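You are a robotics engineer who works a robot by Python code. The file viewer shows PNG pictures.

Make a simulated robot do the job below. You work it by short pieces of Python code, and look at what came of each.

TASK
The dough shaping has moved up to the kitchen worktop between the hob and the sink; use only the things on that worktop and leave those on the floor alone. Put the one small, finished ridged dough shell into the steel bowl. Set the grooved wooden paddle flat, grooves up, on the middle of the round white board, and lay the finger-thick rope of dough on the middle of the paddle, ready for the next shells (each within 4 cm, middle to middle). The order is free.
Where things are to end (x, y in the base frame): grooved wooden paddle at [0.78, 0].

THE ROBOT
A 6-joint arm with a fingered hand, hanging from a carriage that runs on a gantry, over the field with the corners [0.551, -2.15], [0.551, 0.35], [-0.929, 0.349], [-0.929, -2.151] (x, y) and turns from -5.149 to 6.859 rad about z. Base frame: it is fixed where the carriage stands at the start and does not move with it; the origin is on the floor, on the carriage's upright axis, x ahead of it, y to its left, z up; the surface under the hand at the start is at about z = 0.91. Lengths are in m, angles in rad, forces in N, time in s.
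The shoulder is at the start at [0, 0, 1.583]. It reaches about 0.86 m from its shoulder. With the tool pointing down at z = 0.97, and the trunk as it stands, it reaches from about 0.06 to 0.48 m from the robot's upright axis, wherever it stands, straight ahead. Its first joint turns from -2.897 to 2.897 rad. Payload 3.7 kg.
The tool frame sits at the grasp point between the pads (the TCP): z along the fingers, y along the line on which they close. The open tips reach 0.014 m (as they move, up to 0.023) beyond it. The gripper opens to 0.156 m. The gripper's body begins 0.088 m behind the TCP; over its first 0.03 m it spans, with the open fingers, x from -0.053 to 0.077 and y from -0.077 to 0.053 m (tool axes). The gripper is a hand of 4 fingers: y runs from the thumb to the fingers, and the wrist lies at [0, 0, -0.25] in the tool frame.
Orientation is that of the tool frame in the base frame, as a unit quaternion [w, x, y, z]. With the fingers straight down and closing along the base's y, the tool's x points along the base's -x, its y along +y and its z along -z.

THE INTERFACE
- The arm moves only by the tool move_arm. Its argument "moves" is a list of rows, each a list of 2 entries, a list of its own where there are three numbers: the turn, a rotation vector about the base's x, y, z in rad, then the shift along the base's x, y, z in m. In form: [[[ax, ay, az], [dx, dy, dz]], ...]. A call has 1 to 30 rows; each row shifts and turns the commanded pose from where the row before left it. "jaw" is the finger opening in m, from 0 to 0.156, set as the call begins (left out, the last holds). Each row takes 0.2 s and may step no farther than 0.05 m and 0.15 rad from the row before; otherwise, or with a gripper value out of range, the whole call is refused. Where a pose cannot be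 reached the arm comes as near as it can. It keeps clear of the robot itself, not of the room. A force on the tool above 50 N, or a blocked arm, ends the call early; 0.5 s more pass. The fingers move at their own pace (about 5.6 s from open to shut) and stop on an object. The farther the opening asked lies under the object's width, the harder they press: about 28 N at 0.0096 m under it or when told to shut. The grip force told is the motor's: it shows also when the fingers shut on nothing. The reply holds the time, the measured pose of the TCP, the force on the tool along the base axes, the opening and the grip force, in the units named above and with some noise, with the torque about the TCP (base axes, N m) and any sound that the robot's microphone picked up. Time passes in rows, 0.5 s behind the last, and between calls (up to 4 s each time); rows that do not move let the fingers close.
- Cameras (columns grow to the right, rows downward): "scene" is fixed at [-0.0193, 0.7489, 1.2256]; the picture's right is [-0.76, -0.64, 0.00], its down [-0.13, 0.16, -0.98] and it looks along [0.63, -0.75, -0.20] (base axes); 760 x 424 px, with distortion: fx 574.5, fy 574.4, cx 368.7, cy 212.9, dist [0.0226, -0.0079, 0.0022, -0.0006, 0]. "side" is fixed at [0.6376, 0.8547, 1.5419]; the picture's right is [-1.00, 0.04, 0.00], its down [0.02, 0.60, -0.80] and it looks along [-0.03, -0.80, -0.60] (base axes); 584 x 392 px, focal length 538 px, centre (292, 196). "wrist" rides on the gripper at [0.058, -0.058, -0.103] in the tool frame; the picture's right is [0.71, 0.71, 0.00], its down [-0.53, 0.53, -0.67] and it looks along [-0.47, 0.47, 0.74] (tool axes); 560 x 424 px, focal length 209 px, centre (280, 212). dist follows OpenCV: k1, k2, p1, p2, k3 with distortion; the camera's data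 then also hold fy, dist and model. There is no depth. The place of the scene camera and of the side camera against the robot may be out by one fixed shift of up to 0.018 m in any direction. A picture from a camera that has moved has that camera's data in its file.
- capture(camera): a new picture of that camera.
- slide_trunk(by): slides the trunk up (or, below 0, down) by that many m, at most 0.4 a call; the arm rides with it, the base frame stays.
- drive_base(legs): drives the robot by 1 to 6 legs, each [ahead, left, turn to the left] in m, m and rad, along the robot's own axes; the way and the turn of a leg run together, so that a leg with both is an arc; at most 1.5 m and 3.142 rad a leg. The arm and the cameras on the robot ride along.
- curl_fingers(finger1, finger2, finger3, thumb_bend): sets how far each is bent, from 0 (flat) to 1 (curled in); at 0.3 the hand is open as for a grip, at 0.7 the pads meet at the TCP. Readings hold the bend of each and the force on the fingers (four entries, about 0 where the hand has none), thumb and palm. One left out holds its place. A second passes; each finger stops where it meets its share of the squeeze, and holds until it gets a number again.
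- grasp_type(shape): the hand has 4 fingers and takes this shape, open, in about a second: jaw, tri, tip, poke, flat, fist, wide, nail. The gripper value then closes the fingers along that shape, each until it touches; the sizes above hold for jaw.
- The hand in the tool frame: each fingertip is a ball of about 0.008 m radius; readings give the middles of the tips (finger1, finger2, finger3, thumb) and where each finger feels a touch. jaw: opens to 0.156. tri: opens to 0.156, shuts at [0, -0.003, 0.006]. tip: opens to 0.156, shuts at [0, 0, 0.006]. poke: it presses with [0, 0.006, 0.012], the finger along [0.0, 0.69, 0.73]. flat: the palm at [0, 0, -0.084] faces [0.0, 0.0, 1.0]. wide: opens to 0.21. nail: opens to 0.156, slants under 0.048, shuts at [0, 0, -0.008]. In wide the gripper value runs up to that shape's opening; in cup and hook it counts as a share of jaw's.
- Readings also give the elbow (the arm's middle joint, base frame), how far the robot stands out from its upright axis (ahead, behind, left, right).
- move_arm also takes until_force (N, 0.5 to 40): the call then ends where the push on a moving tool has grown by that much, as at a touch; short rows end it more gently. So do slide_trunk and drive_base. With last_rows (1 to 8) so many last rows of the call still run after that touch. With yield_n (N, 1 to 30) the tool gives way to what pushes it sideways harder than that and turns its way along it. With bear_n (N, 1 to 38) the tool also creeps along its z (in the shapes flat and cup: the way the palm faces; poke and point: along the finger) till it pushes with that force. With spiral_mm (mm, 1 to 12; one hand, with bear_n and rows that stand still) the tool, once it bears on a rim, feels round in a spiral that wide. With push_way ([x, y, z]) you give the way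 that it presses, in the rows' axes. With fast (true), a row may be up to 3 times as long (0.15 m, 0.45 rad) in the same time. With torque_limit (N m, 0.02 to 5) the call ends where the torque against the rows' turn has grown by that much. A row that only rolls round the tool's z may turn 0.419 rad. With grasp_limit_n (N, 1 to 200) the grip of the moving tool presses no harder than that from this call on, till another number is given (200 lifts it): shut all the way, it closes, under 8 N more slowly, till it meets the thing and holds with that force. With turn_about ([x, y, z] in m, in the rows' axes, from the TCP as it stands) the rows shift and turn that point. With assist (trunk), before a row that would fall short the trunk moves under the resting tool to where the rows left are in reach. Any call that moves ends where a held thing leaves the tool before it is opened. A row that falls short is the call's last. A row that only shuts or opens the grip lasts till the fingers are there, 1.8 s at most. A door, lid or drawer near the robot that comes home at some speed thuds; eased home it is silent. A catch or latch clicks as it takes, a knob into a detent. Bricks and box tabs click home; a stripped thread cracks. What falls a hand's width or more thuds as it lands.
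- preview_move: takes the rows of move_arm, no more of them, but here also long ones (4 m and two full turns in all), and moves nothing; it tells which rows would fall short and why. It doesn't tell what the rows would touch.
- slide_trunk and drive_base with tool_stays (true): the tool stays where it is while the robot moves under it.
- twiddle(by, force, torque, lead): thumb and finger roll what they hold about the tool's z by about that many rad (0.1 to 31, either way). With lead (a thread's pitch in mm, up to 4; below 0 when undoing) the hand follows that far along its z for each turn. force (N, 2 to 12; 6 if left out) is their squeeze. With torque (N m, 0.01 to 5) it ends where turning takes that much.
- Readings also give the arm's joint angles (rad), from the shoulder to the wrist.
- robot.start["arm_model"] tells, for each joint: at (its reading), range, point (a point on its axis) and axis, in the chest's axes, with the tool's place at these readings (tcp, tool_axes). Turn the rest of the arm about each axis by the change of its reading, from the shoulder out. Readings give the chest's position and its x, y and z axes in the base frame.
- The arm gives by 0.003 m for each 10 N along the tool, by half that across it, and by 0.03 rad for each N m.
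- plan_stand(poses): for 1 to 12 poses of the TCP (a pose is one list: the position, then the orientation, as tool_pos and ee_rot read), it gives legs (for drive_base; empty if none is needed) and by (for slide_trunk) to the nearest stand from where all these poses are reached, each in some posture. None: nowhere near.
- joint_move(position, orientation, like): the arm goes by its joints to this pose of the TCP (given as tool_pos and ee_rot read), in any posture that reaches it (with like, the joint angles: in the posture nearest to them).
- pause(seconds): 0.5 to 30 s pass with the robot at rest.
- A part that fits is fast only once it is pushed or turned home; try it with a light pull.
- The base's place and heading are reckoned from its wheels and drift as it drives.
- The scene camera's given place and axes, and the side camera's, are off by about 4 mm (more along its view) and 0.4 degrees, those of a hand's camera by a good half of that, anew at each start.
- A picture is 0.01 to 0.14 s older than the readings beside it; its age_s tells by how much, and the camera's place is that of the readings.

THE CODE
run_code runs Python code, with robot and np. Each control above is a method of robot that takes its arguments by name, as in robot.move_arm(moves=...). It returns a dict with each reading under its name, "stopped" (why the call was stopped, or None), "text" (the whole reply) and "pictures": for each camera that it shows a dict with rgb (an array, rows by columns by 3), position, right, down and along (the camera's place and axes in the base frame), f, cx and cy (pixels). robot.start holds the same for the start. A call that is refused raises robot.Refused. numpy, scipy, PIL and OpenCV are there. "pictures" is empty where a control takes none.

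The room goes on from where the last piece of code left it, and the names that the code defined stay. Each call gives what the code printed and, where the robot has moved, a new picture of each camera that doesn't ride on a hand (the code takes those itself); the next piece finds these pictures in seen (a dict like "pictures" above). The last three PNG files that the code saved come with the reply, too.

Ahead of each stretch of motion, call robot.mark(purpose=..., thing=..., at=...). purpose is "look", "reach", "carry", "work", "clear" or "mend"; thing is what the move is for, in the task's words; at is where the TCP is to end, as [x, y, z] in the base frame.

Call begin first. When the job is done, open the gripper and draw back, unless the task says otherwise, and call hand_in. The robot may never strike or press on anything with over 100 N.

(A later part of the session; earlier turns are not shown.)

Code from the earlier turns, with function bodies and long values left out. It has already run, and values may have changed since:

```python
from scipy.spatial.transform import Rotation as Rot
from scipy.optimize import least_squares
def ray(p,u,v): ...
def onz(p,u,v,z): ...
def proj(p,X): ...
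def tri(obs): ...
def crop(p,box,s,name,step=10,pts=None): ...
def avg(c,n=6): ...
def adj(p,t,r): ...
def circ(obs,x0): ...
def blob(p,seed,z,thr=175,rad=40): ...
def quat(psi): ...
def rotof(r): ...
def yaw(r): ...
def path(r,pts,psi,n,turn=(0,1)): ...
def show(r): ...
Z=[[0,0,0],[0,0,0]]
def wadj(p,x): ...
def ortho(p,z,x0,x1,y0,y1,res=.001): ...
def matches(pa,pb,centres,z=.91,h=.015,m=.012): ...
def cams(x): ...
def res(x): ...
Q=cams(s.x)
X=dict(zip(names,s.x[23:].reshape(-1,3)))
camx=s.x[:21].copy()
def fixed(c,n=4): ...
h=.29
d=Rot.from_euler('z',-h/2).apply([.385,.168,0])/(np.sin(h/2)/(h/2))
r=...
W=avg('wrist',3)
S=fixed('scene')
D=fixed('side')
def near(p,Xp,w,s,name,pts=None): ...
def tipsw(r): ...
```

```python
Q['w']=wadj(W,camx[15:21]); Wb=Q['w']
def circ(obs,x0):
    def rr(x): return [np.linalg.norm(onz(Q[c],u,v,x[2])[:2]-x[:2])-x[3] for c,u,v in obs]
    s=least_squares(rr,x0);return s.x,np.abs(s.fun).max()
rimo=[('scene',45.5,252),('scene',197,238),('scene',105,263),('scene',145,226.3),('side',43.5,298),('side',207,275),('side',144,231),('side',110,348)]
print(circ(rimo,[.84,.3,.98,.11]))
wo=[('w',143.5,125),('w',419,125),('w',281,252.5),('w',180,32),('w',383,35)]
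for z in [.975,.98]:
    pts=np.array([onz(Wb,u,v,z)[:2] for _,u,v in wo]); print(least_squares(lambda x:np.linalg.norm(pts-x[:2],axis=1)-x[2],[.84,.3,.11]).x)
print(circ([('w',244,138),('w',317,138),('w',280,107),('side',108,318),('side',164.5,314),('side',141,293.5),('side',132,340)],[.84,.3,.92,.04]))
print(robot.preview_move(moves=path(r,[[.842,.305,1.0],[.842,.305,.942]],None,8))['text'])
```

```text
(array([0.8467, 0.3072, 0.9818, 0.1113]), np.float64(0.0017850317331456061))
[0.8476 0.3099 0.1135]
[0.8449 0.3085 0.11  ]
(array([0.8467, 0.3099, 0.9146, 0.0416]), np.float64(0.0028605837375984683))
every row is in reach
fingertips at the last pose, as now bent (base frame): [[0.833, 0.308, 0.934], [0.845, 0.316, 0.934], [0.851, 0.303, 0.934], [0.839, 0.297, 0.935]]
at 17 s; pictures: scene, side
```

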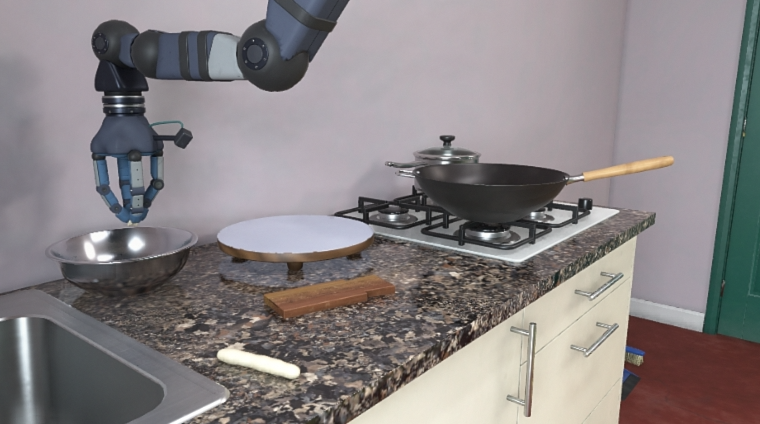

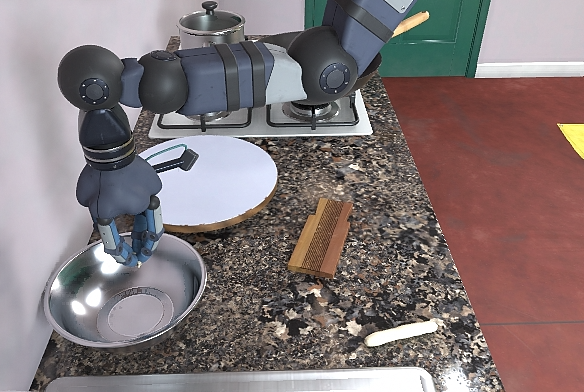

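```python
r=robot.move_arm(moves=path(r,[[.843,.307,1.0],[.843,.307,.940]],None,9)); print(r['stopped'],r['tool_pos'],r['ft_force'])
robot.mark(purpose='clear',thing='ridged dough shell',at=[.843,.307,1.03])
r=robot.move_arm(moves=[Z]*2,jaw=0.036); print(r['text'])
W=avg('wrist',3); crop(W,(160,80,400,280),5,'c.png')
```

```text
None [0.8424, 0.3072, 0.9403] [0.1, -0.3, 0.2]
clock: 20.5
tool_pos: [0.8422, 0.3071, 0.9403]
ee_rot: [-0.002, 0.141, 0.99, -0.001]
ft_force: [0.2, 0.7, -0.2]
mean force: [-0.24, -0.19, 0.16]
moment: [0.01, -0.01, 0.01]
opening: 0.037
grasp_force: 0.1
shape: jaw
bend: [0.61, 0.61, 0.61, 0.61]
finger forces: [0.0, 0.1, 0.0, 0.1, 0.0, 0.1]
fingertips: [[0.0262, 0.0001, 0.0057], [0.0, 0.0261, 0.0058], [-0.0248, 0.0, 0.0062], [0.0005, -0.026, 0.0073]]
joint angles: [-0.005, 0.628, 0.0, 0.702, 0.002, -1.333, -0.993]
elbow: [0.6044, 0.2357, 1.2859]
joints allow a turn about the tool's z of: [4.014, -1.92]
trunk travel left (down, up): [-0.61, 0.069]
robot x, y, heading: [0.3846, 0.1681, 0.292]
stands out: [0.538, 0.094, 0.094, 0.094]
chest position: [0.3859, 0.1686, 1.543]
chest axes: [[0.9581, 0.2865, 0.0], [-0.2865, 0.9581, 0.0], [0.0, 0.0, 1.0]]
at 21 s; pictures: scene, side, c.png
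```

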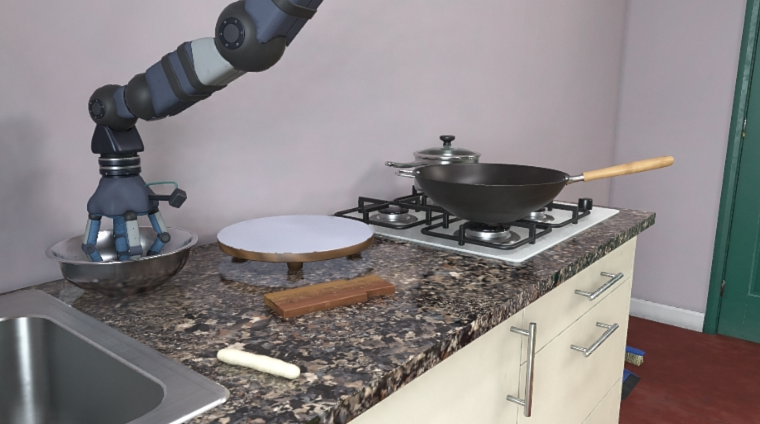

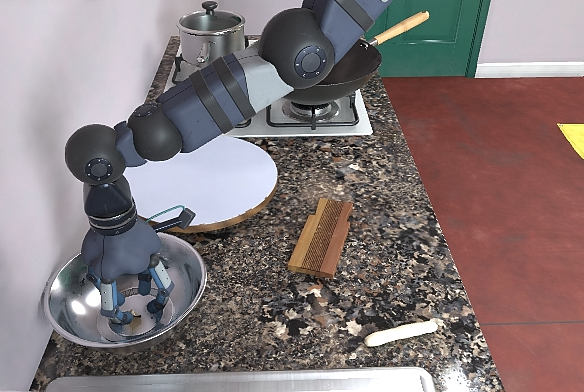

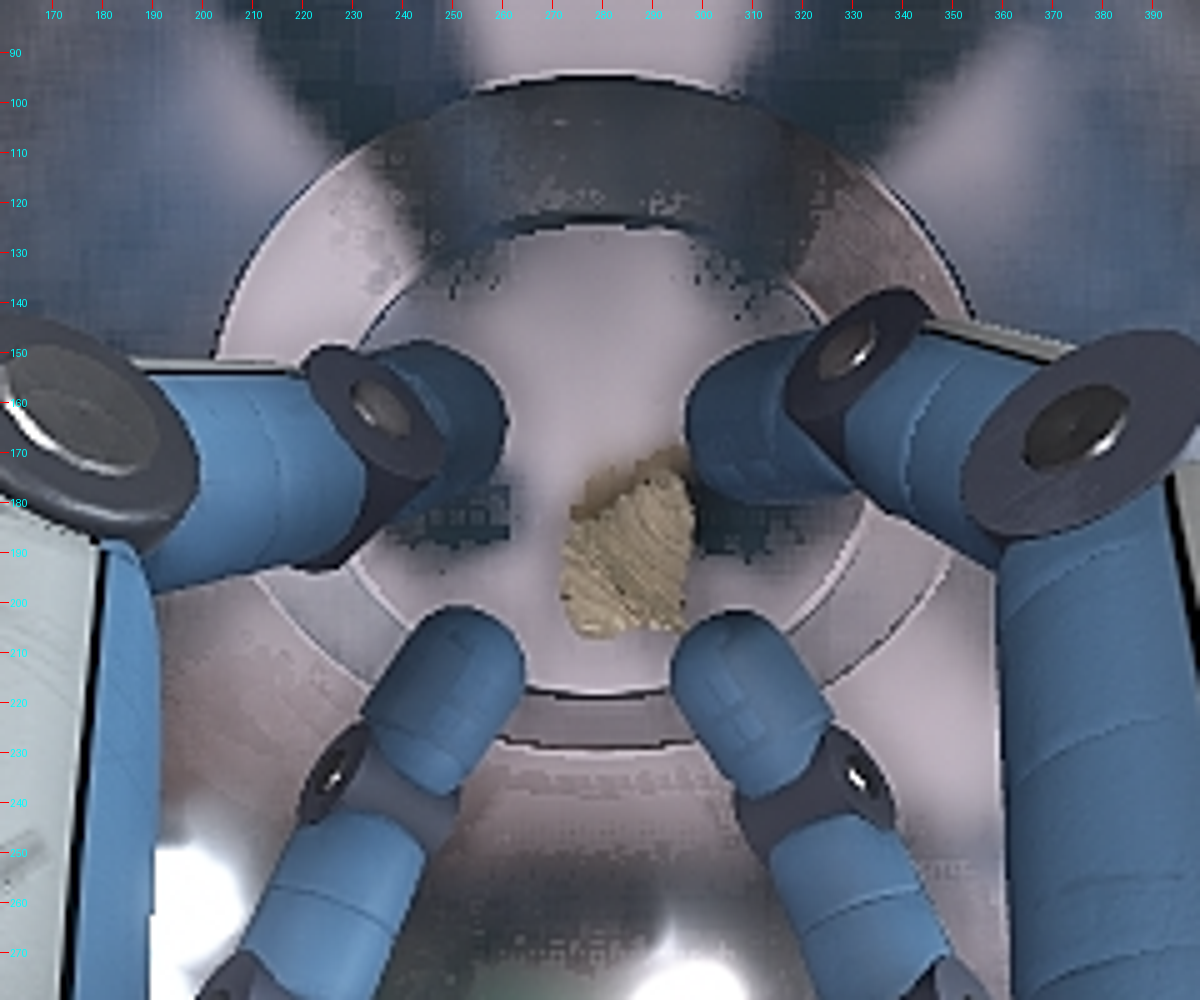

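```python
Wsh=wadj(W,camx[15:21])
r=robot.move_arm(moves=path(r,[[.842,.307,1.0],[.83,.30,1.022]],None,6),jaw=0.07); print(r['stopped'],r['tool_pos'],r['opening'])
W=avg('wrist',4); crop(W,(230,90,330,190),9,'c.png')
D=fixed('side'); near(D,[.846,.309,.92],40,10,'b.png')
mid=lambda a,b:(X[a]+X[b])/2
pc=(mid('A','B')+mid('D','E'))/2; pa=mid('A','B')-mid('D','E'); pa/=np.linalg.norm(pa); pang=np.degrees(np.arctan2(pa[1],pa[0])); pg=pc+.017*pa
print(pc,pang,pg)
rows=path(r,[[.70,.24,1.035],[pg[0]+.02,pg[1]+.01,1.03],[pg[0],pg[1],1.0],[pg[0],pg[1],.962]],pang-45,15)
print(np.array(r['tool_pos'])+np.cumsum([x[1] for x in rows],0))
print(robot.preview_move(moves=rows)['text'])
```

```text
None [0.8298, 0.3008, 1.0221] 0.0699
[0.5526 0.1414 0.9238] 71.44344081864173 [0.558  0.1575 0.9238]
[[0.8259 0.299  1.0225]
 [0.815  0.2938 1.0235]
 [0.7982 0.2857 1.0249]
 [0.7767 0.275  1.0263]
 [0.7514 0.2623 1.0274]
 [0.7236 0.2479 1.028 ]
 [0.6944 0.2324 1.0276]
 [0.6647 0.2165 1.0259]
 [0.6358 0.2007 1.0225]
 [0.609  0.1858 1.0167]
 [0.5856 0.1727 1.0075]
 [0.5683 0.1631 0.9941]
 [0.5599 0.1585 0.9782]
 [0.5581 0.1575 0.9663]
 [0.558  0.1575 0.962 ]]
every row is in reach
fingertips at the last pose, as now bent (base frame): [[0.52, 0.137, 0.957], [0.539, 0.195, 0.957], [0.597, 0.176, 0.957], [0.578, 0.118, 0.957]]
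at 22 s; pictures: scene, side, c.png, b.png
```

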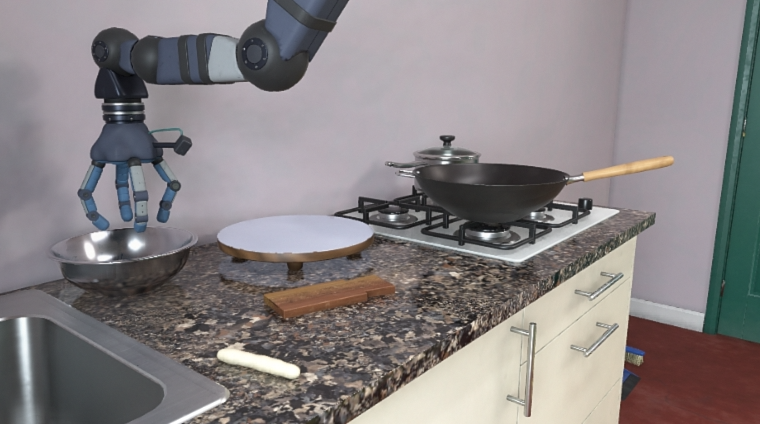

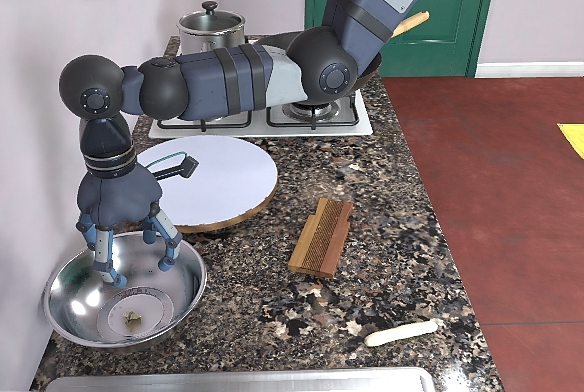

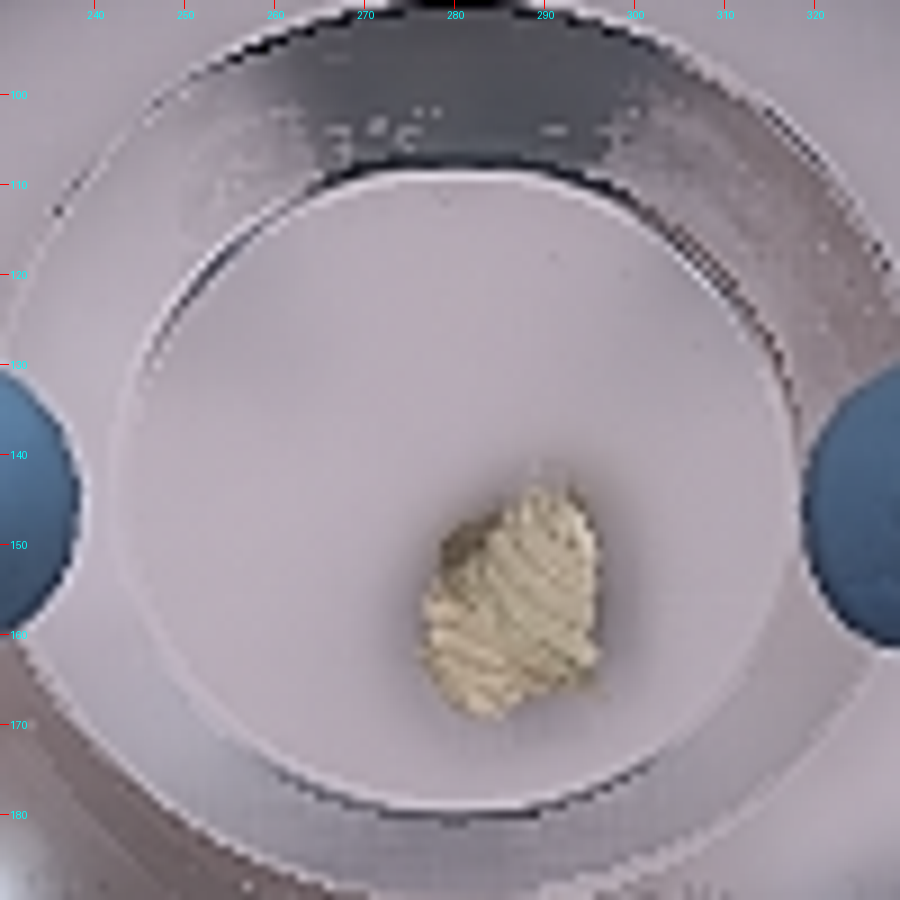

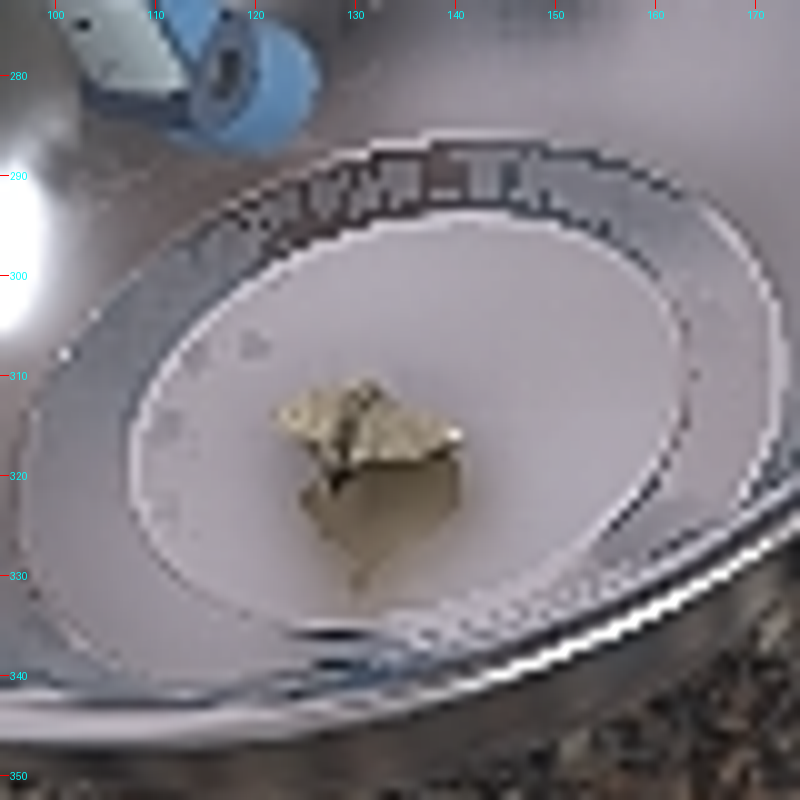

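```python
robot.mark(purpose='reach',thing='grooved wooden paddle',at=[float(pg[0]),float(pg[1]),0.927])
r=robot.move_arm(moves=rows,jaw=0.138); show(r)
W=wadj(avg('wrist',4),camx[15:21]); crop(W,(130,20,430,320),4,'c.png',pts=[proj(W,X[k]) for k in 'ABCDEF'])
for m in matches(Q['wrist'],W,[(x,y) for x in np.arange(.42,.70,.03) for y in np.arange(0,.34,.03)],z=.9108): print(np.round([m[0],m[1],*m[4],m[5]],4))
```

```text
stopped None
clock 25.4
tool_pos [0.5588, 0.1581, 0.9633]
ft_force [-1.0, 0.3, -0.2]
opening 0.1381
grasp_force 0.1
bend [0.35, 0.35, 0.35, 0.35]
finger forces [0.1, 0.0, 0.0, 0.1, 0.0, 0.1]
fingertips [[0.0763, 0.0, 0.007], [0.0003, 0.0771, 0.0057], [-0.0774, -0.0009, 0.0063], [-0.0005, -0.0779, 0.0065]]
joint angles [0.358, -0.384, 0.0, 2.077, 0.002, -1.695, -2.098]
robot x, y, heading [0.3846, 0.1681, 0.292]
chest position [0.3859, 0.1686, 1.543]
rot [ 0.1156  0.1156 26.2383]
{"joints allow a turn about the tool's z of": [5.061, -0.873]}
[ 0.48    0.24   -0.001   0.      0.8921]
[ 0.48    0.27   -0.001   0.      0.7933]
[ 0.48    0.3    -0.0005  0.      0.7918]
[ 0.51    0.21   -0.001   0.      0.9373]
[ 0.51    0.24   -0.001   0.      0.9473]
[ 0.54    0.3    -0.0005  0.      0.8578]
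[ 0.6     0.12   -0.001  -0.0005  0.8851]
[ 0.6     0.15   -0.001  -0.0005  0.9452]
[ 0.63    0.15   -0.0005 -0.0005  0.9499]
[ 0.63    0.18   -0.0005 -0.0005  0.9261]
[ 0.63    0.21   -0.0005  0.      0.8825]
[ 0.63    0.24   -0.0005  0.      0.8331]
[ 0.63    0.27   -0.0005  0.      0.9253]
[ 0.63    0.3    -0.0005  0.      0.9347]
[ 0.63    0.33   -0.0005  0.      0.9525]
[ 0.66    0.15   -0.0005 -0.0005  0.9347]
[ 0.66    0.18   -0.0005 -0.0005  0.9315]
[ 0.66    0.21   -0.0005 -0.0005  0.8997]
[ 0.66    0.27   -0.0005  0.      0.8261]
[ 0.66    0.3    -0.0005  0.      0.9247]
[0.66   0.33   0.     0.     0.9296]
[ 0.69    0.3    -0.0005  0.      0.8015]
[ 0.69    0.33   -0.0005  0.      0.8964]
at 25 s; pictures: scene, side, c.png
```

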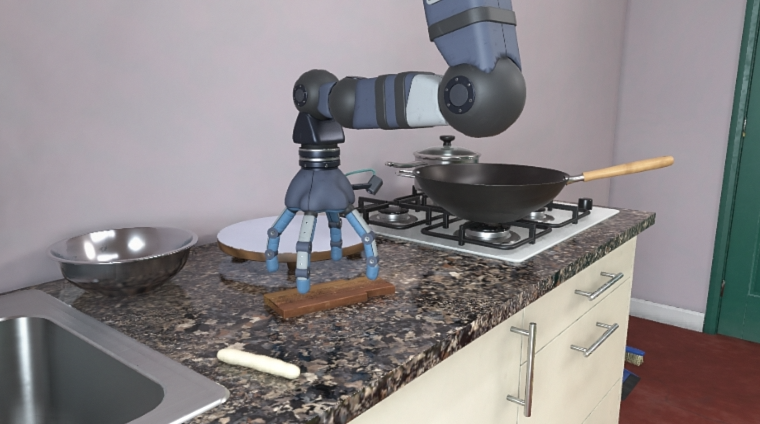

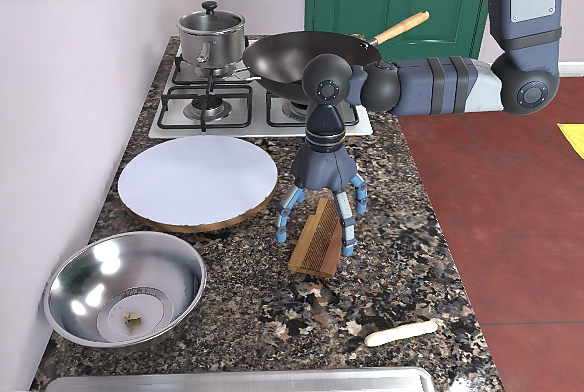

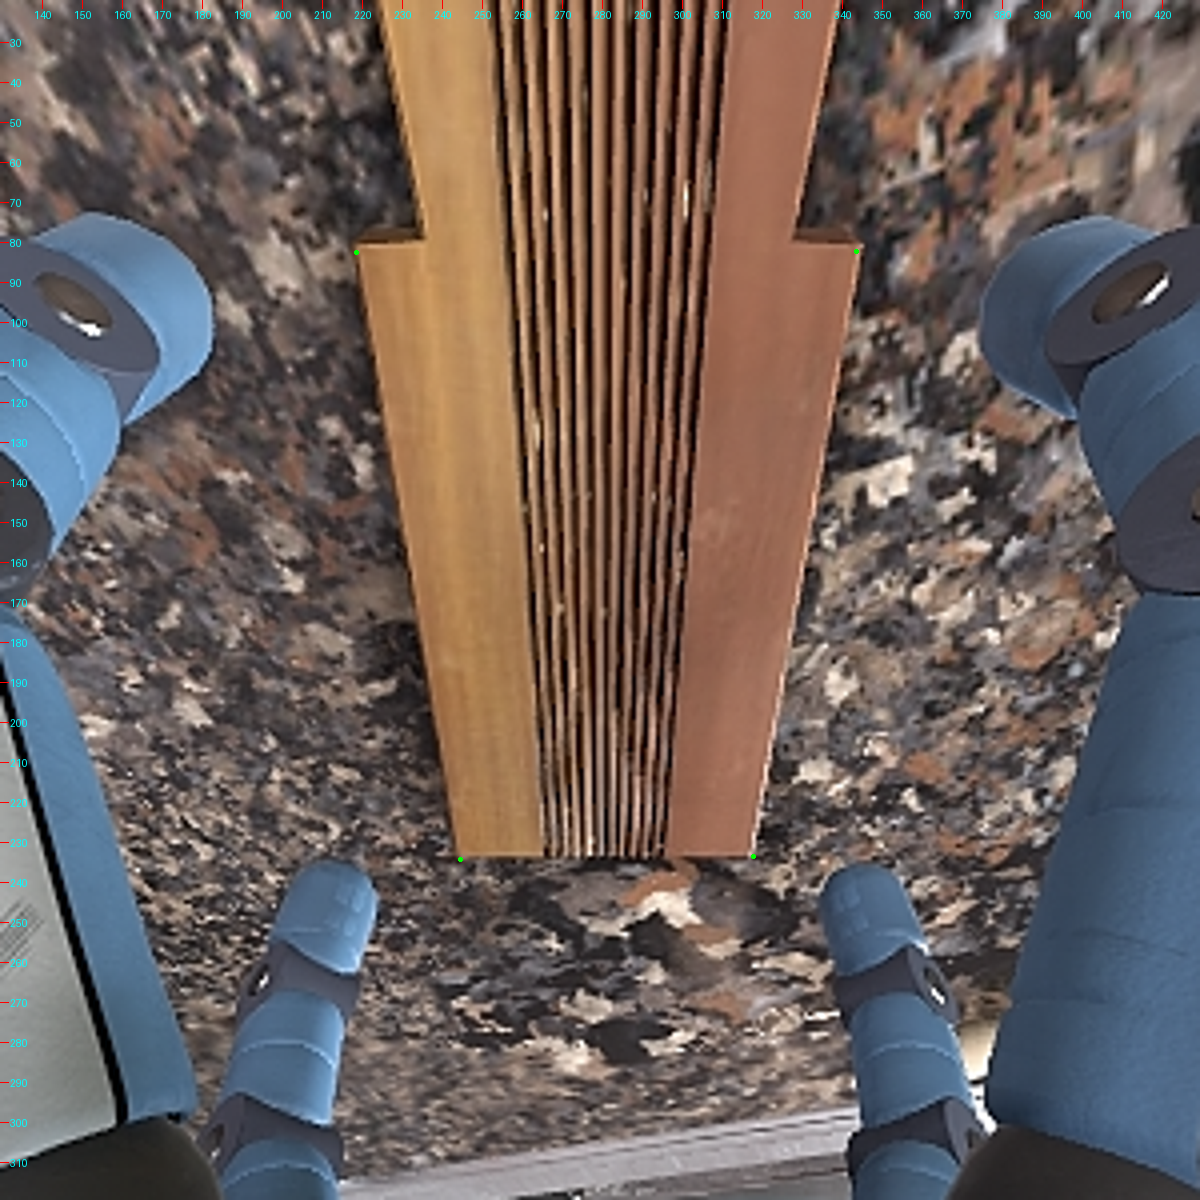

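```python
rows=path(r,[[pg[0]-.0005,pg[1],.945],[pg[0]-.0005,pg[1],.9235]],None,9)+[[[0,0,0],[0,0,.0008]]]
r=robot.move_arm(moves=rows,until_force=2,last_rows=1); show(r)
if r['tool_pos'][2]<.9295:
    r=robot.move_arm(moves=[Z]*3,jaw=0.095,grasp_limit_n=14); print(r['text'])
W=wadj(avg('wrist',3),camx[15:21]); crop(W,(130,20,430,320),4,'c.png',pts=[proj(W,X[k]) for k in 'ABCDEF'])
```

```text
stopped stopped in row 10: the force on the tool changed by as much as was asked; the commanded pose now lies on the row's line, as far along as the tool got
clock 28.1
tool_pos [0.5567, 0.1569, 0.9235]
ft_force [-0.1, -0.2, 0.8]
opening 0.1381
grasp_force 0.1
bend [0.35, 0.35, 0.35, 0.35]
finger forces [0.1, 0.1, 0.3, 0.1, 0.2, 0.0]
fingertips [[0.0763, 0.0, 0.007], [0.0003, 0.0771, 0.0057], [-0.0774, -0.0009, 0.0063], [-0.0005, -0.0779, 0.0065]]
joint angles [0.365, -0.38, 0.0, 1.932, -0.003, -1.552, -2.1]
robot x, y, heading [0.3846, 0.1681, 0.292]
chest position [0.3859, 0.1686, 1.543]
rot [ 0.1156  0.     26.1267]
{"joints allow a turn about the tool's z of": [5.411, -1.047], 'stopped in row 10': "the force on the tool changed by as much as was asked; the commanded pose now lies on the row's line, as far along as the tool got"}
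clock: 30.2
tool_pos: [0.5572, 0.1561, 0.9247]
ee_rot: [-0.001, -0.226, 0.974, 0.001]
ft_force: [1.1, -0.8, 4.7]
mean force: [-0.18, -0.04, 3.65]
moment: [0.1, 0.02, -0.06]
opening: 0.1006
grasp_force: 14.4
shape: jaw
bend: [0.45, 0.46, 0.45, 0.44]
finger forces: [14.3, 13.3, 15.0, 0.0, 11.1, 0.0]
fingertips: [[0.0564, 0.003, 0.0062], [0.0046, 0.0541, 0.0053], [-0.0576, -0.0052, 0.0063], [-0.0003, -0.0621, 0.0067]]
touch: [[0.0538, -0.0025, 0.0081], [0.0017, 0.0516, 0.0072], [-0.0539, -0.0014, 0.0073], [0.004, -0.0581, 0.0047]]
joint angles: [0.374, -0.38, 0.0, 1.936, -0.014, -1.559, -2.096]
elbow: [0.293, 0.1768, 1.2157]
joints allow a turn about the tool's z of: [5.411, -1.047]
trunk travel left (down, up): [-0.61, 0.069]
robot x, y, heading: [0.3846, 0.1681, 0.292]
stands out: [0.293, 0.152, 0.094, 0.154]
chest position: [0.3859, 0.1686, 1.543]
chest axes: [[0.9581, 0.2865, 0.0], [-0.2865, 0.9581, -0.0001], [0.0, 0.0001, 1.0]]
at 30 s; pictures: scene, side, c.png
```

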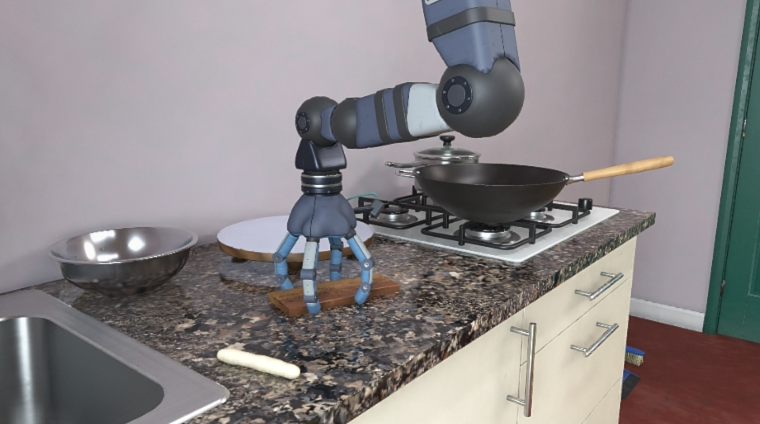

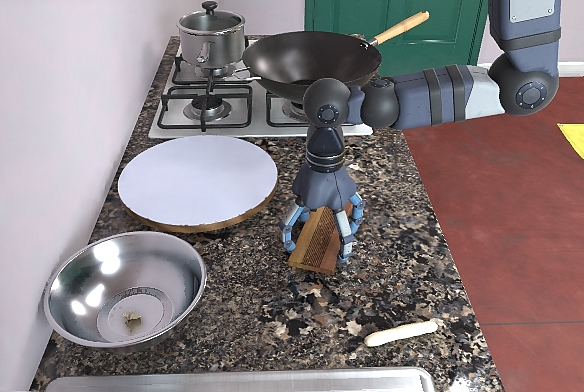

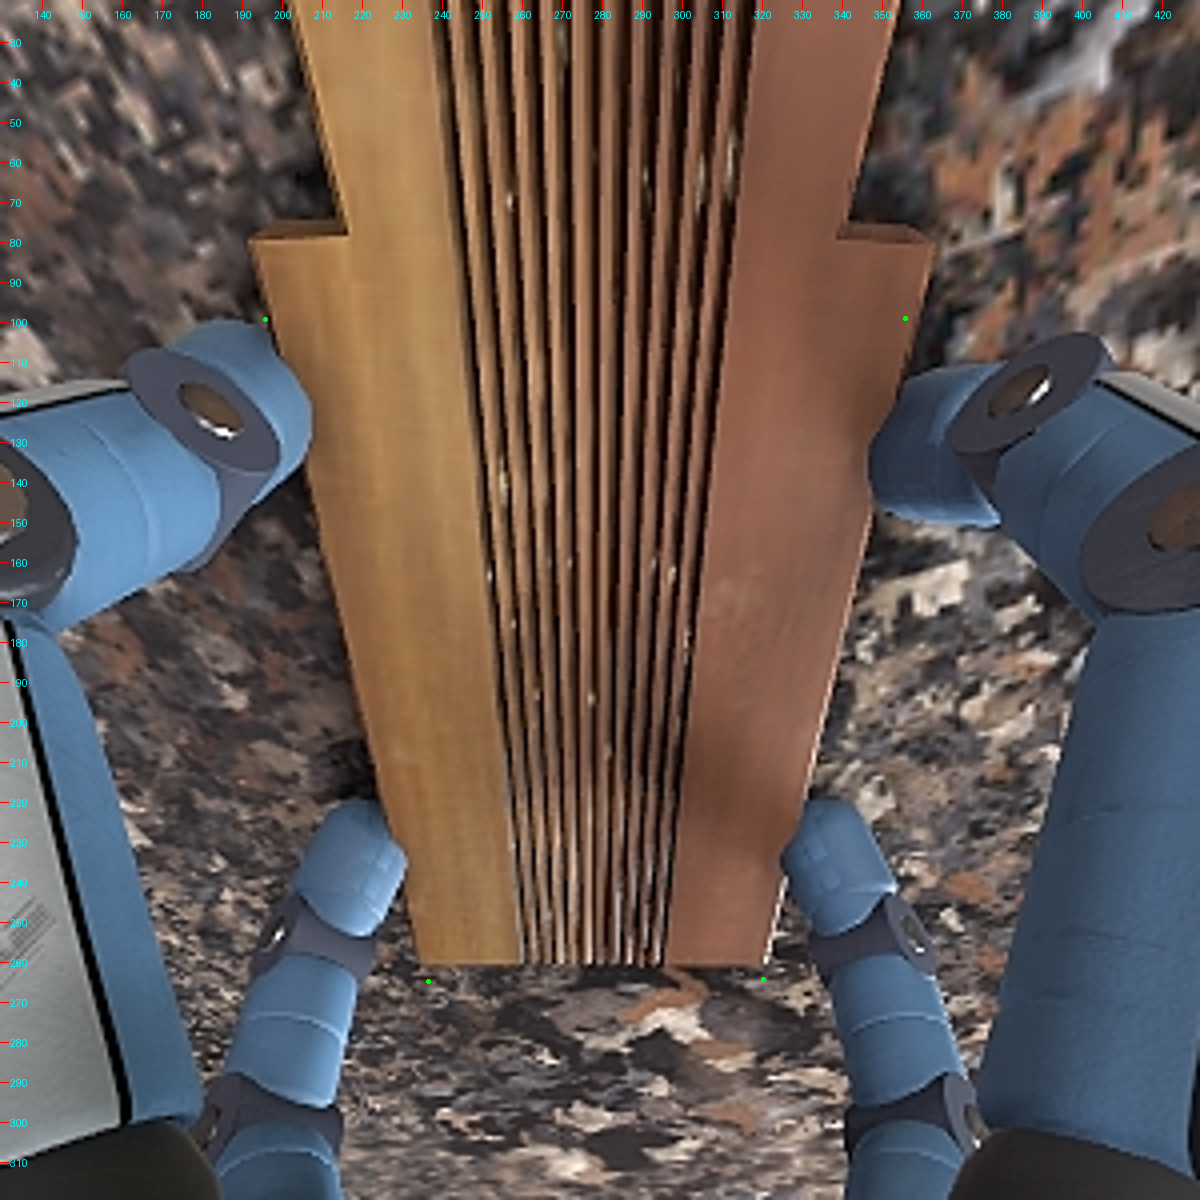

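```python
zt=.9225
cF,cC,cA,cB=[onz(W,u,v,zt) for u,v in [(191.5,79.5),(363.3,80),(234,260.5),(321.7,260.5)]]
print(cF,cC,cA,cB,np.linalg.norm(cF-cC),np.linalg.norm(cA-cB))
ax=(cA+cB-cF-cC); ax/=np.linalg.norm(ax); cen=(cA+cB)/2-.0944*ax; ang=np.degrees(np.arctan2(ax[1],ax[0])); print(cen,ang)
off=cen-np.array(r['tool_pos']); off[2]=0
print('board',circ([('scene',216.5,236),('scene',373,232),('scene',295,252.3),('scene',305,214.3),('side',118,184),('side',277.5,175),('side',205,135),('side',190,225),('wrist',229.5,190),('wrist',177,235),('wrist',55,130)],[.78,0,.95,.14]))
dpsi=13-ang; psiP=yaw(r)[2]+dpsi
T=np.array([.78,0,0])-Rot.from_euler('z',dpsi,degrees=True).apply(off); print(T,psiP)
p=r['tool_pos']
rows=path(r,[[p[0],p[1],.99],[p[0],p[1],1.02],[(p[0]+T[0])/2,(p[1]+T[1])/2,1.02],[T[0],T[1],1.02],[T[0],T[1],1.005],[T[0],T[1],.98]],psiP,22,turn=(.22,.9))
print(np.array(r['tool_pos'])+np.cumsum([x[1] for x in rows],0), max(abs(x[0][2]) for x in rows))
print(robot.preview_move(moves=rows)['text'])
```

```text
[0.5735 0.0854 0.9225] [0.5014 0.11   0.9225] [0.6182 0.2141 0.9225] [0.5453 0.2385 0.9225] 0.07624229226015543 0.07696745265240182
[0.551  0.137  0.9225] 70.98668259941144
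board (array([0.7796, 0.0004, 0.9534, 0.1494]), np.float64(0.0030511868860166047))
[0.7994 0.0048 0.    ] -31.860025474967827
[[0.5572 0.1561 0.9268]
 [0.5572 0.1561 0.9329]
 [0.5575 0.1559 0.9426]
 [0.5587 0.1552 0.9554]
 [0.5628 0.1526 0.9703]
 [0.5723 0.1467 0.9843]
 [0.5867 0.1377 0.9949]
 [0.604  0.1269 1.0022]
 [0.6229 0.1151 1.0071]
 [0.6427 0.1027 1.0105]
 [0.663  0.09   1.0127]
 [0.6834 0.0773 1.0139]
 [0.7035 0.0648 1.0142]
 [0.7228 0.0527 1.0138]
 [0.7412 0.0412 1.0127]
 [0.7581 0.0307 1.0107]
 [0.7732 0.0212 1.0077]
 [0.786  0.0133 1.0033]
 [0.7952 0.0075 0.9967]
 [0.799  0.0051 0.9882]
 [0.7994 0.0048 0.9821]
 [0.7994 0.0048 0.98  ]] 0.10126651404370282
every row is in reach
fingertips at the last pose, as now bent (base frame): [[0.752, 0.037, 0.973], [0.824, 0.054, 0.973], [0.845, -0.03, 0.974], [0.767, -0.048, 0.973]]
at 30 s; pictures: scene, side
```

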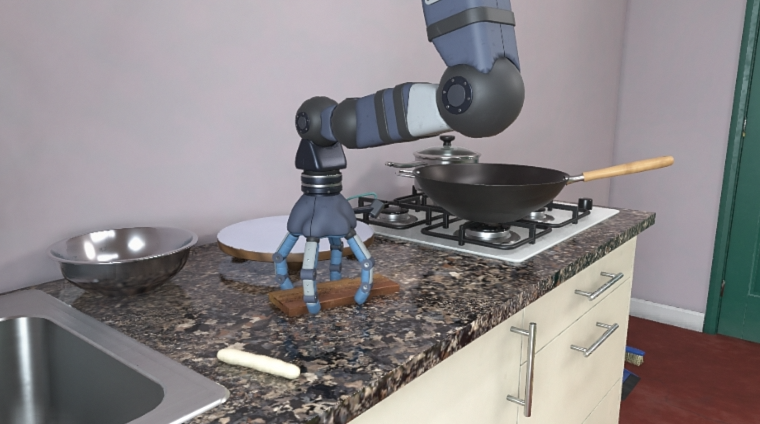

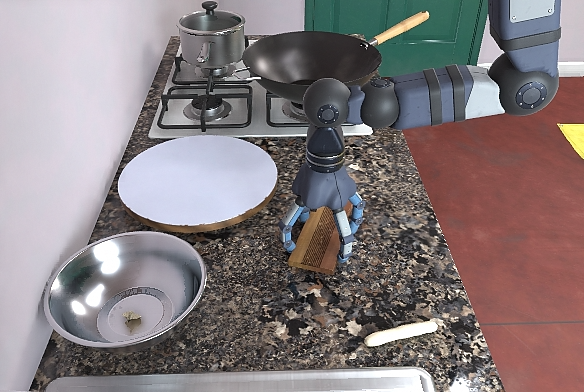

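```python
robot.mark(purpose='carry',thing='grooved wooden paddle',at=[float(T[0]),float(T[1]),0.966])
r=robot.move_arm(moves=rows); print(r['text'])
W=wadj(avg('wrist',3),camx[15:21]); crop(W,(130,20,430,320),4,'c.png')
```

```text
clock: 35.1
tool_pos: [0.8007, 0.004, 0.9787]
ee_rot: [0.001, 0.273, 0.962, -0.001]
ft_force: [0.2, -0.1, -1.3]
moment: [-0.01, -0.03, 0.01]
opening: 0.1012
grasp_force: 14.2
shape: jaw
bend: [0.45, 0.46, 0.45, 0.44]
finger forces: [15.0, 15.3, 16.2, 0.0, 13.8, 0.0]
fingertips: [[0.0564, 0.003, 0.0062], [0.0039, 0.0558, 0.0051], [-0.0565, -0.0035, 0.0067], [-0.0003, -0.0621, 0.0067]]
touch: [[0.0543, -0.001, 0.006], [0.001, 0.0515, 0.0066], [-0.0547, -0.0008, 0.006], [0.0043, -0.0579, 0.0055]]
joint angles: [0.679, 0.445, 0.0, 1.173, -0.058, -1.616, -1.347]
elbow: [0.5536, 0.102, 1.253]
joints allow a turn about the tool's z of: [4.538, -2.269]
trunk travel left (down, up): [-0.61, 0.069]
robot x, y, heading: [0.3846, 0.1681, 0.292]
stands out: [0.415, 0.094, 0.094, 0.346]
chest position: [0.3858, 0.1686, 1.543]
chest axes: [[0.9581, 0.2865, 0.0], [-0.2865, 0.9581, 0.0], [0.0001, 0.0, 1.0]]
at 35 s; pictures: scene, side, c.png
```

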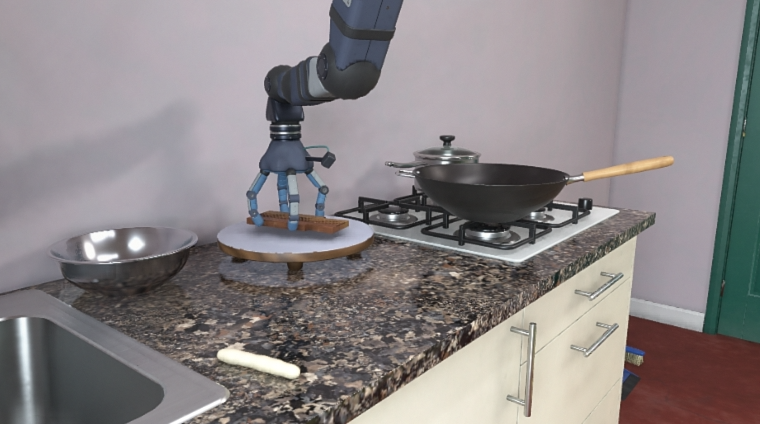

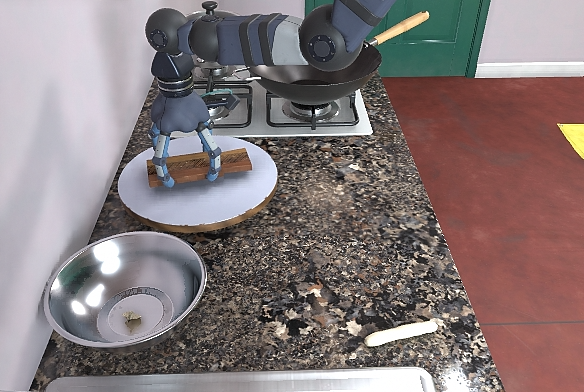

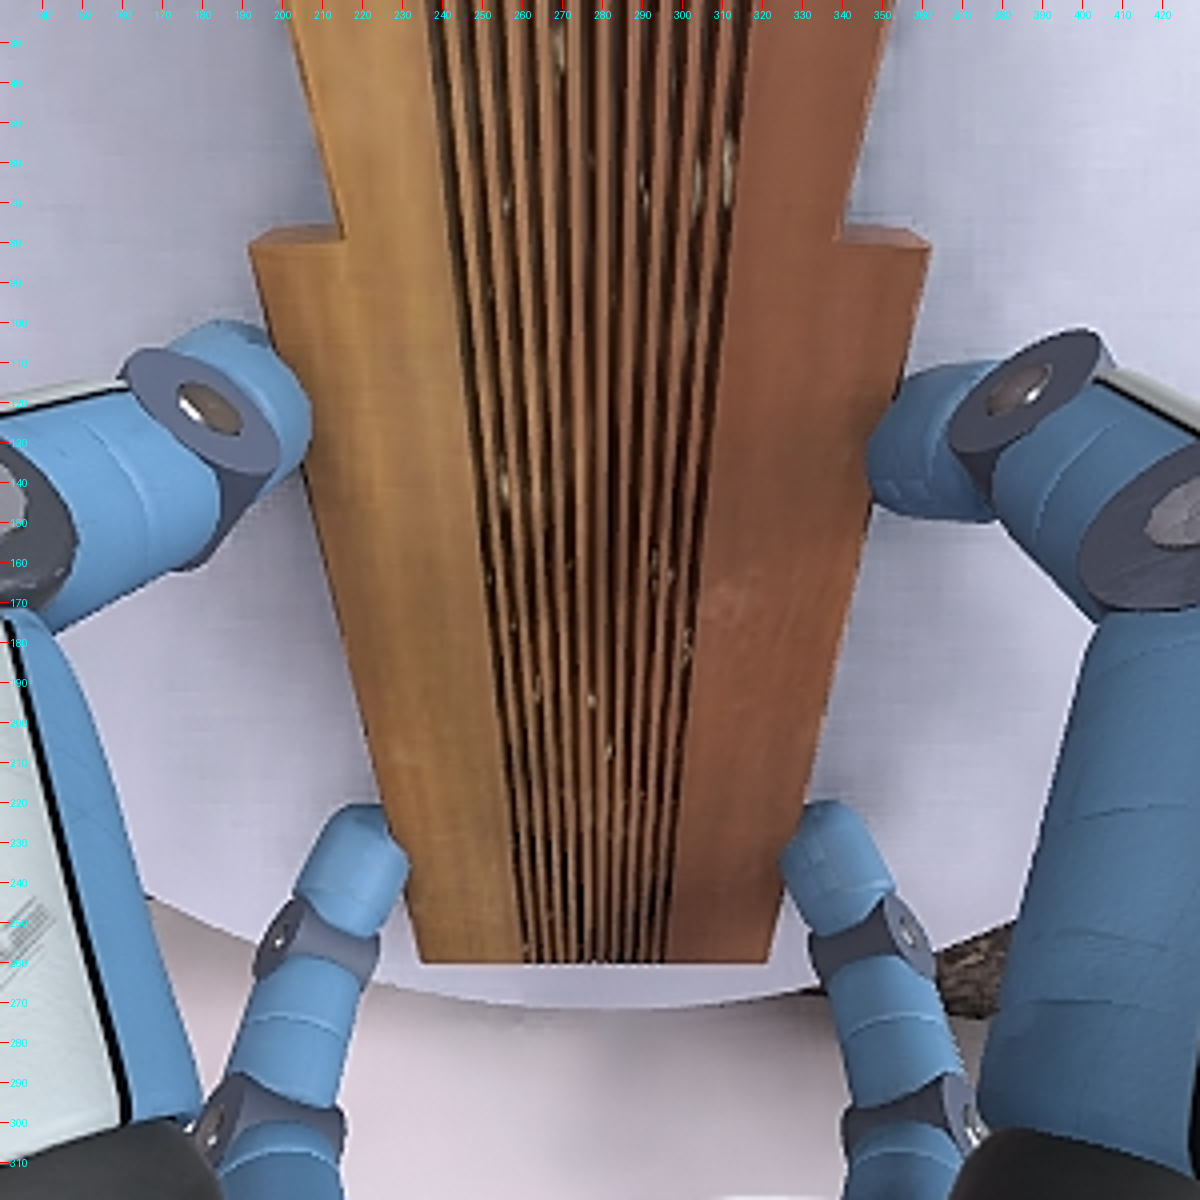

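```python
r=robot.move_arm(moves=[[[0,0,0],[0,0,-d]] for d in [.003,.003,.003]+[.0015]*7],until_force=2); show(r)
if r['stopped']:
    robot.mark(purpose='clear',thing='grooved wooden paddle',at=r['tool_pos'])
    r=robot.move_arm(moves=[[[0,0,0],[0,0,.001]],Z,Z],jaw=0.128); print(r['text'])
W=wadj(avg('wrist',3),camx[15:21]); crop(W,(130,20,430,320),3,'c.png')
S=fixed('scene',8);D=fixed('side',8)
crop(S,(205,335,310,395),12,'a.png');crop(D,(355,305,450,360),12,'b.png')
```

```text
stopped stopped in row 8: the force on the tool changed by as much as was asked; the commanded pose now lies on the row's line, as far along as the tool got
clock 37.3
tool_pos [0.7985, 0.0048, 0.9659]
ft_force [-2.0, 0.4, 4.9]
opening 0.1011
grasp_force 13.6
bend [0.45, 0.46, 0.45, 0.44]
finger forces [15.9, 18.7, 17.4, 0.0, 13.4, 0.0]
fingertips [[0.0564, 0.003, 0.0062], [0.0039, 0.0558, 0.0051], [-0.0565, -0.0035, 0.0067], [-0.0003, -0.0621, 0.0067]]
joint angles [0.686, 0.449, 0.0, 1.115, -0.098, -1.564, -1.318]
robot x, y, heading [0.3845, 0.1681, 0.292]
chest position [0.3858, 0.1687, 1.5431]
rot [  0.1161   0.1161 -31.5759]
{'touch': [[0.0538, -0.0005, 0.0073], [0.0011, 0.0526, 0.008], [-0.0538, -0.0005, 0.0072], [0.003, -0.0575, 0.0049]], "joints allow a turn about the tool's z of": [4.712, -1.92], 'stopped in row 8': "the force on the tool changed by as much as was asked; the commanded pose now lies on the row's line, as far along as the tool got"}
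clock: 38.4
tool_pos: [0.799, 0.0041, 0.9664]
ee_rot: [-0.001, 0.272, 0.962, 0.0]
ft_force: [0.4, -1.5, -0.2]
mean force: [-0.32, 0.11, -0.82]
moment: [-0.01, -0.02, 0.01]
opening: 0.1155
grasp_force: 0.0
shape: jaw
bend: [0.39, 0.39, 0.39, 0.4]
finger forces: [0.0, 0.0, 0.0, 0.0, 0.0, 0.1]
fingertips: [[0.0701, 0.0019, 0.0058], [0.0022, 0.068, 0.0069], [-0.0682, -0.0015, 0.006], [-0.0002, -0.0723, 0.0055]]
joint angles: [0.656, 0.449, 0.0, 1.119, 0.079, -1.567, -1.463]
elbow: [0.5531, 0.1073, 1.2523]
joints allow a turn about the tool's z of: [4.712, -1.92]
trunk travel left (down, up): [-0.61, 0.069]
robot x, y, heading: [0.3846, 0.1681, 0.292]
stands out: [0.419, 0.094, 0.094, 0.347]
chest position: [0.3859, 0.1686, 1.5435]
chest axes: [[0.9581, 0.2865, 0.0], [-0.2865, 0.9581, 0.0], [0.0, 0.0, 1.0]]
at 39 s; pictures: scene, side, c.png, a.png, b.png
```

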